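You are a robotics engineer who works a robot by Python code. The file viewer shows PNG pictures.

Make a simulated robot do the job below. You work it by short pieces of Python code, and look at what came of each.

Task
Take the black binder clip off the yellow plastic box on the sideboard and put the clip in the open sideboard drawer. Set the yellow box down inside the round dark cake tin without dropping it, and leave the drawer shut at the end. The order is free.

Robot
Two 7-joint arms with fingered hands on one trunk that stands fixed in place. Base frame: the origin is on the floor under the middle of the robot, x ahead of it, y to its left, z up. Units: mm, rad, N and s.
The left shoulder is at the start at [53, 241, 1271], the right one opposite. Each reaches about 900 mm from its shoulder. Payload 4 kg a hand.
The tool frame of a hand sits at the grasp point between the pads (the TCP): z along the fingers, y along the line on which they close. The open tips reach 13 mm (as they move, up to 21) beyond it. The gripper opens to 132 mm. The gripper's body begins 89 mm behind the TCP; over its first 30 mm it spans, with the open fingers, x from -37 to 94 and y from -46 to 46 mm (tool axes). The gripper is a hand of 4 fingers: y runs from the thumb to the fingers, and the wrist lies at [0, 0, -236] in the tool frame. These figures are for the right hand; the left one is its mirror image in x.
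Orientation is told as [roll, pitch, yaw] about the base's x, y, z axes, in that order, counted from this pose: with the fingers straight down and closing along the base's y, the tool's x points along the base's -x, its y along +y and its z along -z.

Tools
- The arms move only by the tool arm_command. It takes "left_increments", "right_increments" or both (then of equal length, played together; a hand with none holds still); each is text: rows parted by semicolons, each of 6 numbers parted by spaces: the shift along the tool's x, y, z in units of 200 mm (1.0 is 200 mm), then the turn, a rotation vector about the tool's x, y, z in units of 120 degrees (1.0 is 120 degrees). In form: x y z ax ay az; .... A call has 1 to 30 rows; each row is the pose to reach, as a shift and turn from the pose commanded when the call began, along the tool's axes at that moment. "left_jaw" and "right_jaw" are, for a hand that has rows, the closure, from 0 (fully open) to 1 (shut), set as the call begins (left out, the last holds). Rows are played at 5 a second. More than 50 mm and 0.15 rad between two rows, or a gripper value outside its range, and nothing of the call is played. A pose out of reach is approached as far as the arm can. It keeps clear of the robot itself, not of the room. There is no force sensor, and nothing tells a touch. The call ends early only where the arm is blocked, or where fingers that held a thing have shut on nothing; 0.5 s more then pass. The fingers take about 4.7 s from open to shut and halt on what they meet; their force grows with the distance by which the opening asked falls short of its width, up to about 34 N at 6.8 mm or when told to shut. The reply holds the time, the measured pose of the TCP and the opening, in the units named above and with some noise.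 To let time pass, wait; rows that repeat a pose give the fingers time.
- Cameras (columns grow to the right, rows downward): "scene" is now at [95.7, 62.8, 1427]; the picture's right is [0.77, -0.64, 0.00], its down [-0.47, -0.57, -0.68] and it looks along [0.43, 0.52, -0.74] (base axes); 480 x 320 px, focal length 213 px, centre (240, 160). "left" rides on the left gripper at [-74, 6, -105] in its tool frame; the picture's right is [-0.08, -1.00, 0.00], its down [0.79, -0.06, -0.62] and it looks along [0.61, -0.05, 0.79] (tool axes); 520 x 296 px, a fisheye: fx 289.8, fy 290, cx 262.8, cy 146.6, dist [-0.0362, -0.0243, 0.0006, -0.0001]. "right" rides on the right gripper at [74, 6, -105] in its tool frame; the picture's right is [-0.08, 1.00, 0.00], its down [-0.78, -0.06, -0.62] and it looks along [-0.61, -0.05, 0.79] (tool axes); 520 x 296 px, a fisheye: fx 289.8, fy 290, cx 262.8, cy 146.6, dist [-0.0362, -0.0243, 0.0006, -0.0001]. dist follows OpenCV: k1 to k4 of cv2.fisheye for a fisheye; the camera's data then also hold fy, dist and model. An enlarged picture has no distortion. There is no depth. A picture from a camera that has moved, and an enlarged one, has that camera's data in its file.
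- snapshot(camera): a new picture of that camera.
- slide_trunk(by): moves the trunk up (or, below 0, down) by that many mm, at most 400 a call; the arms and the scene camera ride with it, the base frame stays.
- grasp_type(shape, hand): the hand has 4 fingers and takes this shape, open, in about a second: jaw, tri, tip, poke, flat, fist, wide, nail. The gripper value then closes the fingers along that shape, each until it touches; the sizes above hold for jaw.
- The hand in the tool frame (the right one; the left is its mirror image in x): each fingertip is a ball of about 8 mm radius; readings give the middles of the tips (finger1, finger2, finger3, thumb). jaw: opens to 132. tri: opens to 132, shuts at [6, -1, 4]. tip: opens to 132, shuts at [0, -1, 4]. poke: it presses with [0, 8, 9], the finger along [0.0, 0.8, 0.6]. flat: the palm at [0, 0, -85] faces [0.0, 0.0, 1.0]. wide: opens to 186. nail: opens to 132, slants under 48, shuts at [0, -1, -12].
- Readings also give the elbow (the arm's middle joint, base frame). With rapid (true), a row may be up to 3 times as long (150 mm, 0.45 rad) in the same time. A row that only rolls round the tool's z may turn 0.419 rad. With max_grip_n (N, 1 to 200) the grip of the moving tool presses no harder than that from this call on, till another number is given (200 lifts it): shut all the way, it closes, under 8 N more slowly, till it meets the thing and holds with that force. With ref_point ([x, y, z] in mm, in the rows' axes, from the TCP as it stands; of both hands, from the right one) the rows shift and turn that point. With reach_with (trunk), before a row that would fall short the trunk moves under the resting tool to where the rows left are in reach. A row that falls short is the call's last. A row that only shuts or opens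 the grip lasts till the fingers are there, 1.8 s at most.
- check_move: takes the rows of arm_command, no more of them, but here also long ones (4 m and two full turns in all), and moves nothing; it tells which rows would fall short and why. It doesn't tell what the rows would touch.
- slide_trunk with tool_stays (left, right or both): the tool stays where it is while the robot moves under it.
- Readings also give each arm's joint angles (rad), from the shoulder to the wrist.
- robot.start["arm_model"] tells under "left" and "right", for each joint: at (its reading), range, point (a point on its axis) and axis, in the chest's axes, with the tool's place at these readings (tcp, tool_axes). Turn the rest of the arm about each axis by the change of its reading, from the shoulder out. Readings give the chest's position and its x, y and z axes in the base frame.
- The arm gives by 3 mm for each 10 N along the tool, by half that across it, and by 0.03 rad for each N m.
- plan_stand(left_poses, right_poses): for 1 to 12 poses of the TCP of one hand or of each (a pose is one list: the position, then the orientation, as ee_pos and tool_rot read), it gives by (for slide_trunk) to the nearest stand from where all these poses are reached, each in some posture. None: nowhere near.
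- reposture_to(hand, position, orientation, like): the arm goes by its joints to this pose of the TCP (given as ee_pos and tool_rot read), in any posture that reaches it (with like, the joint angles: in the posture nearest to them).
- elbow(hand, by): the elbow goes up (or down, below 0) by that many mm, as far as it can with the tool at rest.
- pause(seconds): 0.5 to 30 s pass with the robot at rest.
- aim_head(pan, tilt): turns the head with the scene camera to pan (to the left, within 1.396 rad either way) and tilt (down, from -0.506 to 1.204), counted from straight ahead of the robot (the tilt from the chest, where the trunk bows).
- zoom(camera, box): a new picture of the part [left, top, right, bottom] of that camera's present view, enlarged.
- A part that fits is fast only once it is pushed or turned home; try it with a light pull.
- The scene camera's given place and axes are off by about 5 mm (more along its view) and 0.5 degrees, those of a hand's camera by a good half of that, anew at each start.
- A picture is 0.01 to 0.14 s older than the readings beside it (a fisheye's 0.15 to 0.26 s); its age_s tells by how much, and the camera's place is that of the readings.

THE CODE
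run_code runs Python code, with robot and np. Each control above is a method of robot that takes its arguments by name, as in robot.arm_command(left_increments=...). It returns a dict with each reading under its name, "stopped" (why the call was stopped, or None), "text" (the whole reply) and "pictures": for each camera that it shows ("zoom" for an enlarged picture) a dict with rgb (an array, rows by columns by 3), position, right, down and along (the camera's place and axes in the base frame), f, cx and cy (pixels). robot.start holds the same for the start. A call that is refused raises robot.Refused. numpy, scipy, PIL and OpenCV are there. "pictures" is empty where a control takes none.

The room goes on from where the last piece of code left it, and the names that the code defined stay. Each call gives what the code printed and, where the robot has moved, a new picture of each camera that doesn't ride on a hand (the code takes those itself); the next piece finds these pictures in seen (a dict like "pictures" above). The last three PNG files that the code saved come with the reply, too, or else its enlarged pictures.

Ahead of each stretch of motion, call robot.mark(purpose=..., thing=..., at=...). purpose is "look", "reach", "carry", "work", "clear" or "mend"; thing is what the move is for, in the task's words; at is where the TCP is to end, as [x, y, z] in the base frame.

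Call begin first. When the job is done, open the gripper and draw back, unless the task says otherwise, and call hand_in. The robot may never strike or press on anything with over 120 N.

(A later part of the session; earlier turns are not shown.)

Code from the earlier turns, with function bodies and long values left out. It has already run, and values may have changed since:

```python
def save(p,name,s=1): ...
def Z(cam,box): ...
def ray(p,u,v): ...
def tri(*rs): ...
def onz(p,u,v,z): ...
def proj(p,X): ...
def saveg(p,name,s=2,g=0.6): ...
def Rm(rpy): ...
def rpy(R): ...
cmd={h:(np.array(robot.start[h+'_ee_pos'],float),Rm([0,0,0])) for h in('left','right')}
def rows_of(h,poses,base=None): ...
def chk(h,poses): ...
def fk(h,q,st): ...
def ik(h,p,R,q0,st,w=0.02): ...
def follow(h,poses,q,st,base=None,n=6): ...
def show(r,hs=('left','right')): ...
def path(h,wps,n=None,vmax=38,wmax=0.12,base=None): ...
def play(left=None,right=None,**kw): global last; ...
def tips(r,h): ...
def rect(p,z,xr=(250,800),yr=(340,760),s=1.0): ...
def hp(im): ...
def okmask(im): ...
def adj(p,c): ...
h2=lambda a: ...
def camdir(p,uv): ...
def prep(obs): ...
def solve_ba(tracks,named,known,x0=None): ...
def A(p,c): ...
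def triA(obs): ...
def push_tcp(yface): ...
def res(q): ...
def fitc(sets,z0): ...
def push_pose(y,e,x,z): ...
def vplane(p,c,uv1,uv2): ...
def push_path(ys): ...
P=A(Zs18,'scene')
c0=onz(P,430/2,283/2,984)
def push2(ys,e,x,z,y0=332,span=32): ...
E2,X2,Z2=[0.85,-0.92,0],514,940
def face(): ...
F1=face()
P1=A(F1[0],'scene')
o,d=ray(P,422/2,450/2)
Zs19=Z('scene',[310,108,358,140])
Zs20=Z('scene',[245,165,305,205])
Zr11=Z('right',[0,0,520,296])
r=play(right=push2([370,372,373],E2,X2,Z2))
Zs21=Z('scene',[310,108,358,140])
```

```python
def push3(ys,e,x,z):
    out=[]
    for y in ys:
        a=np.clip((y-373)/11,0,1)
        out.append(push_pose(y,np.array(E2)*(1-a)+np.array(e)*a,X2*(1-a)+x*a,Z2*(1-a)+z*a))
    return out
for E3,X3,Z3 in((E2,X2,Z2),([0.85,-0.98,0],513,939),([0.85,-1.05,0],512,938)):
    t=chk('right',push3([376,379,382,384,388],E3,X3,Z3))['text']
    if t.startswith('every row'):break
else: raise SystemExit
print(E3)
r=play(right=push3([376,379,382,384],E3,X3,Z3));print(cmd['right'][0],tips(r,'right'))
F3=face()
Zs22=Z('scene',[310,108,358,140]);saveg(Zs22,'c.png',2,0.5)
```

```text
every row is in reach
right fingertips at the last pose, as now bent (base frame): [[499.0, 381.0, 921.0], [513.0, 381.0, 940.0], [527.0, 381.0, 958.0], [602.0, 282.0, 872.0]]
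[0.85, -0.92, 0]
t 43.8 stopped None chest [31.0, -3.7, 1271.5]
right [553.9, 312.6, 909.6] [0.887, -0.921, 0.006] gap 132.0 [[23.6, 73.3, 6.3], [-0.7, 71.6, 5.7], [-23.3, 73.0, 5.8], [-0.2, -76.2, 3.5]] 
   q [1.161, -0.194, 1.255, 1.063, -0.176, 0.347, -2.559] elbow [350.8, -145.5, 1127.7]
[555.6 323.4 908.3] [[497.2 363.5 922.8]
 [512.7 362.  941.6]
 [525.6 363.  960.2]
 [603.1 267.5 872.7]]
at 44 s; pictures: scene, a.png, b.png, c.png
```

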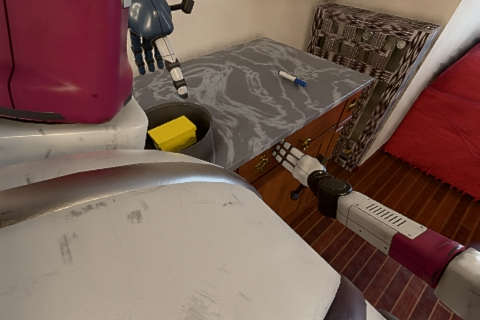

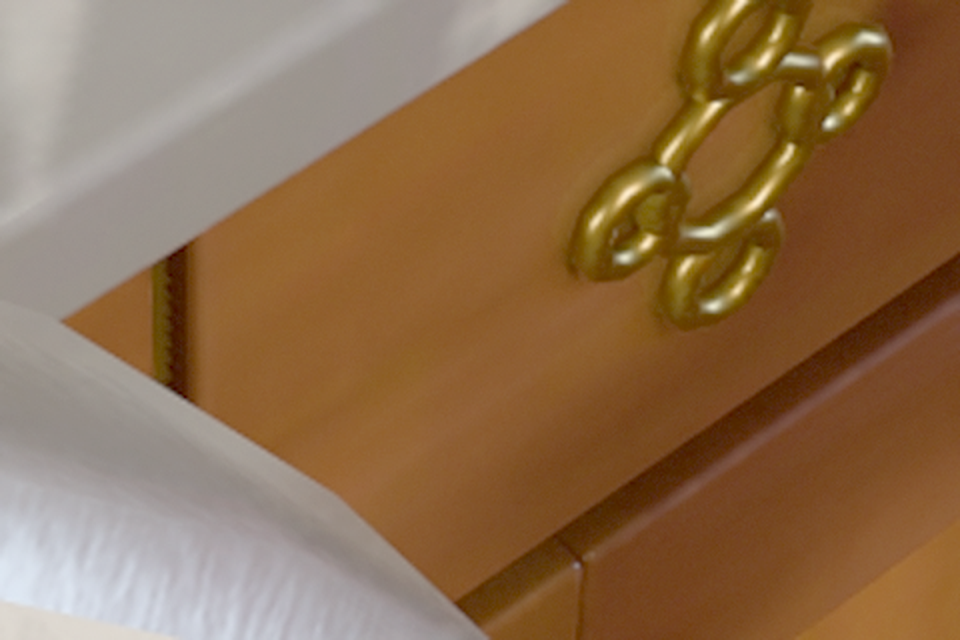

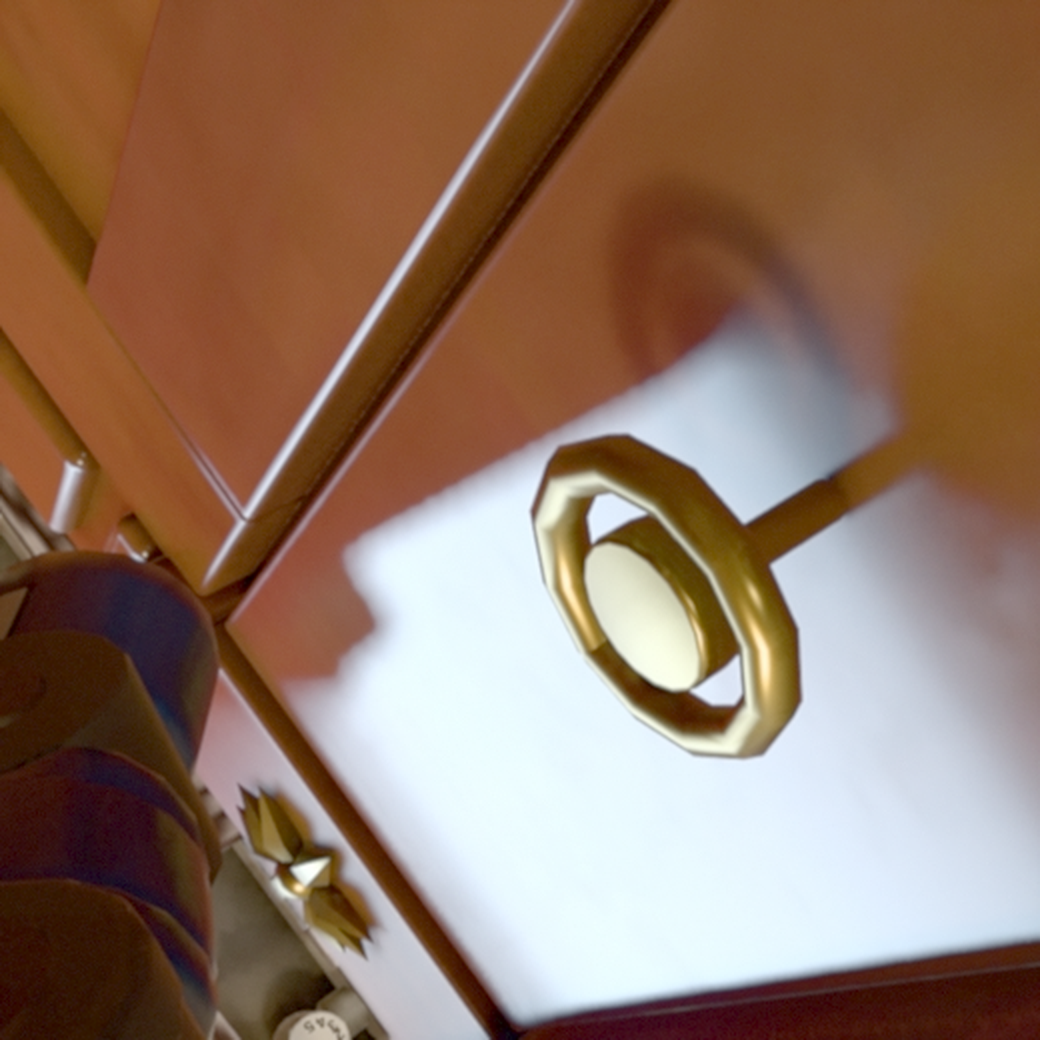

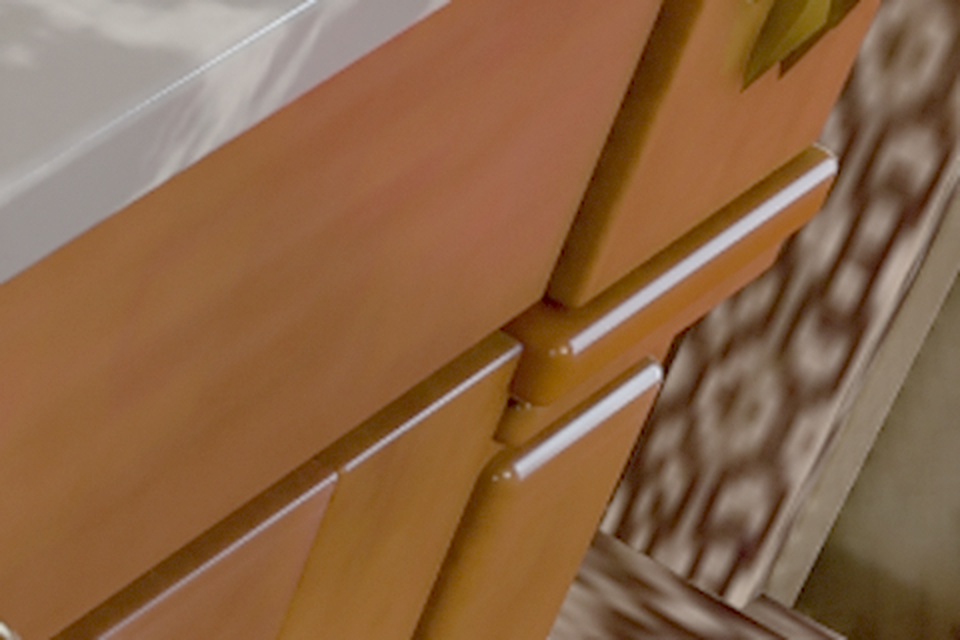

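```python
pe=cmd['right'][0]+np.array([-30,-150,35])
robot.mark(purpose='clear',thing='sideboard drawer',at=pe.round().tolist())
ps=path('right',[(cmd['right'][0]+np.array([-2,-50,0]),cmd['right'][1]),(pe,cmd['right'][1])],n=9)
t=chk('right',ps)['text'];assert t.startswith('every row')
r=play(right=ps)
z=Z('scene',[230,157,272,185]);saveg(z,'a.png',2,0.5)
z=Z('right',[0,0,520,296]);saveg(z,'b.png')
z=Z('scene',[125,40,395,220]);saveg(z,'c.png')
```

```text
every row is in reach
right fingertips at the last pose, as now bent (base frame): [[470.0, 228.0, 955.0], [484.0, 227.0, 973.0], [498.0, 228.0, 992.0], [572.0, 128.0, 907.0]]
t 46.2 stopped None chest [33.0, -0.8, 1271.5]
right [524.5, 175.1, 942.5] [0.85, -0.918, -0.001] gap 132.0 [[22.8, 74.2, 4.5], [-0.3, 74.0, 4.7], [-22.7, 73.9, 5.6], [-0.2, -76.2, 3.5]] 
   q [1.297, 0.234, 1.199, 1.698, -0.176, 0.576, -2.548] elbow [374.9, -291.0, 1163.2]
at 46 s; pictures: scene, a.png, b.png, c.png
```

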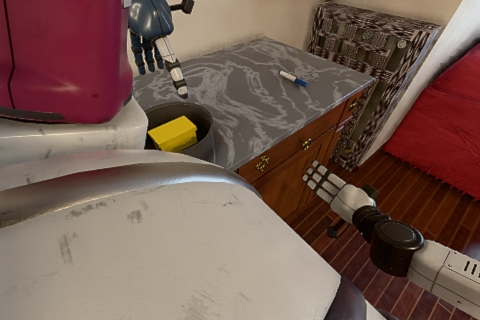

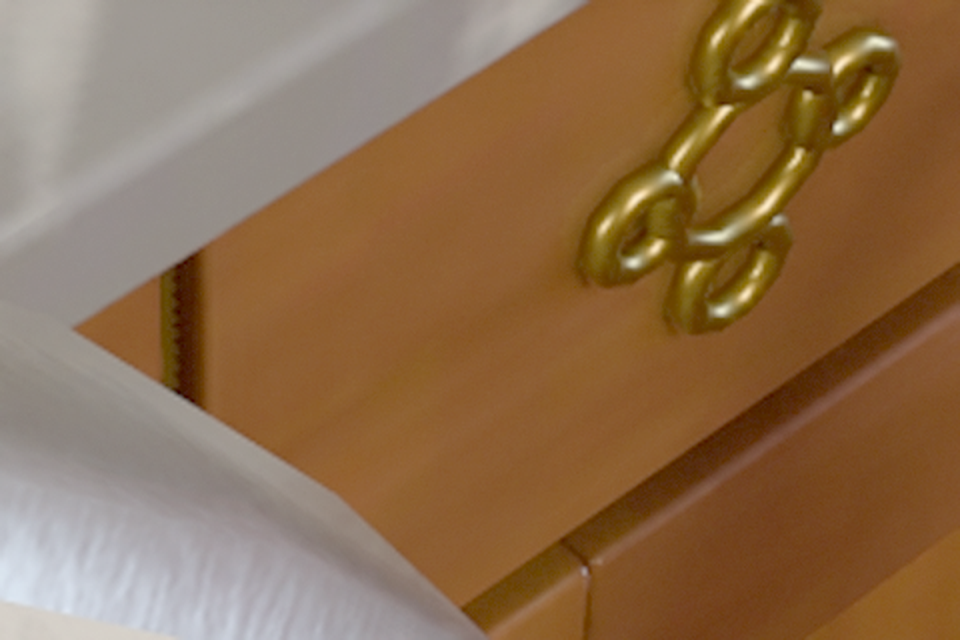

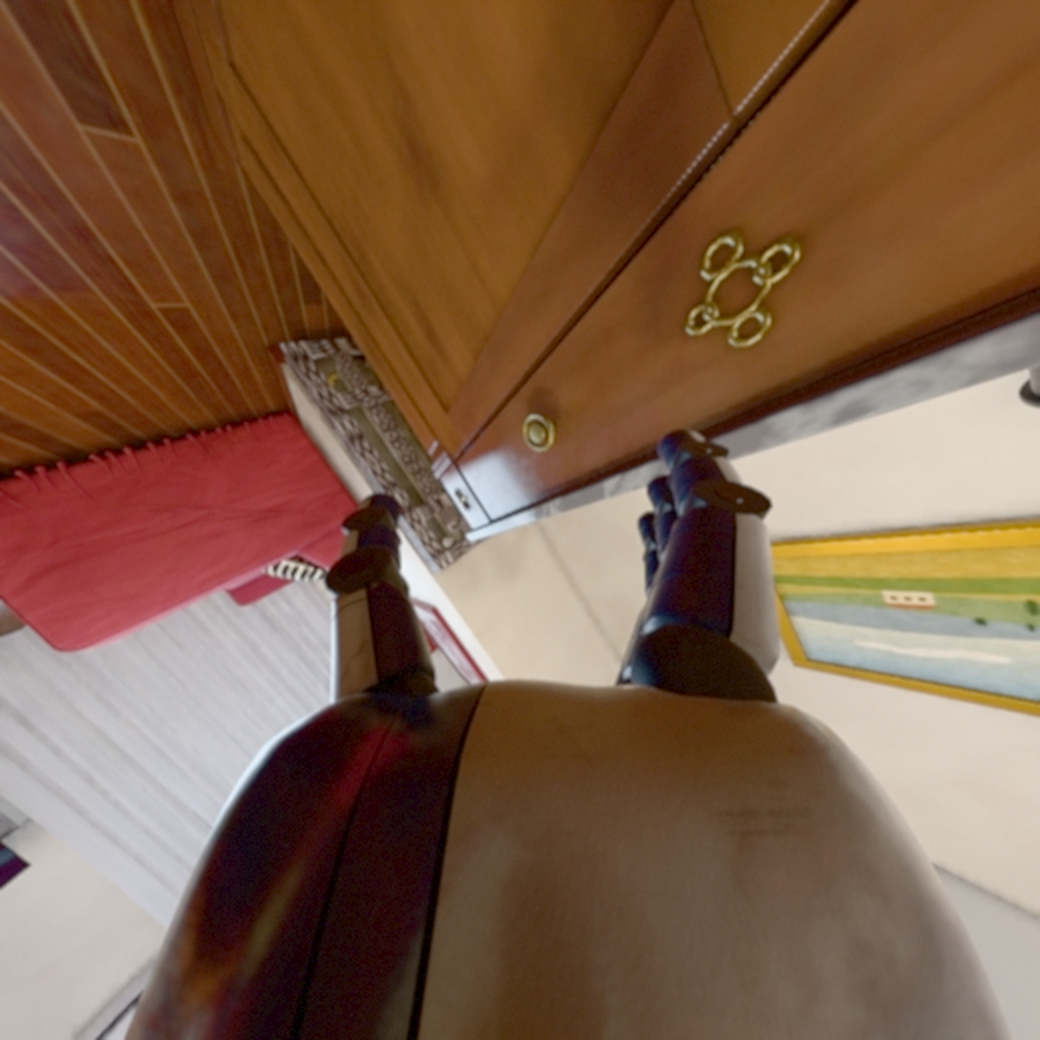

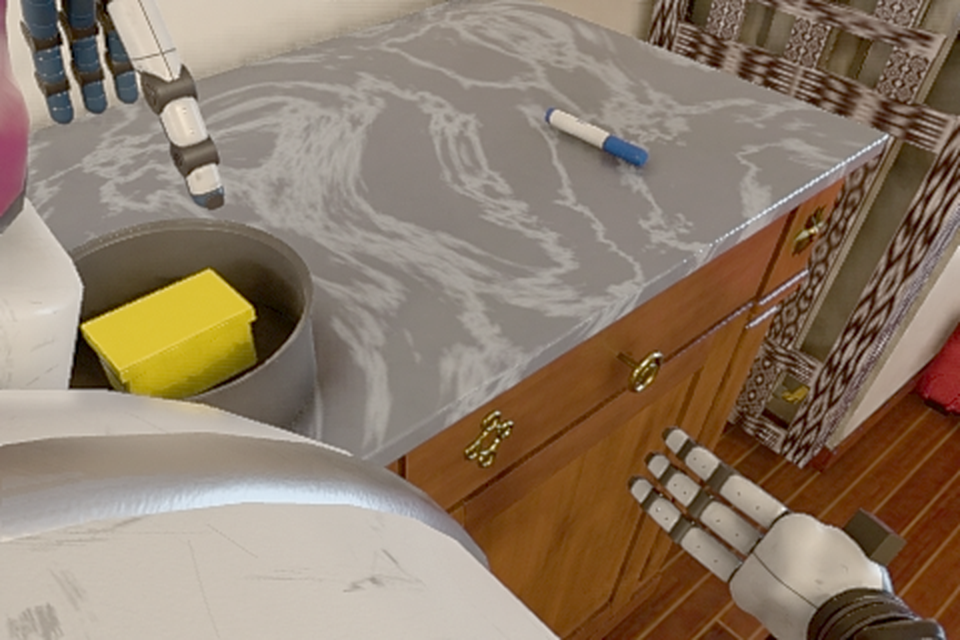

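Request:
hand_in()

```text
Handed in.
```

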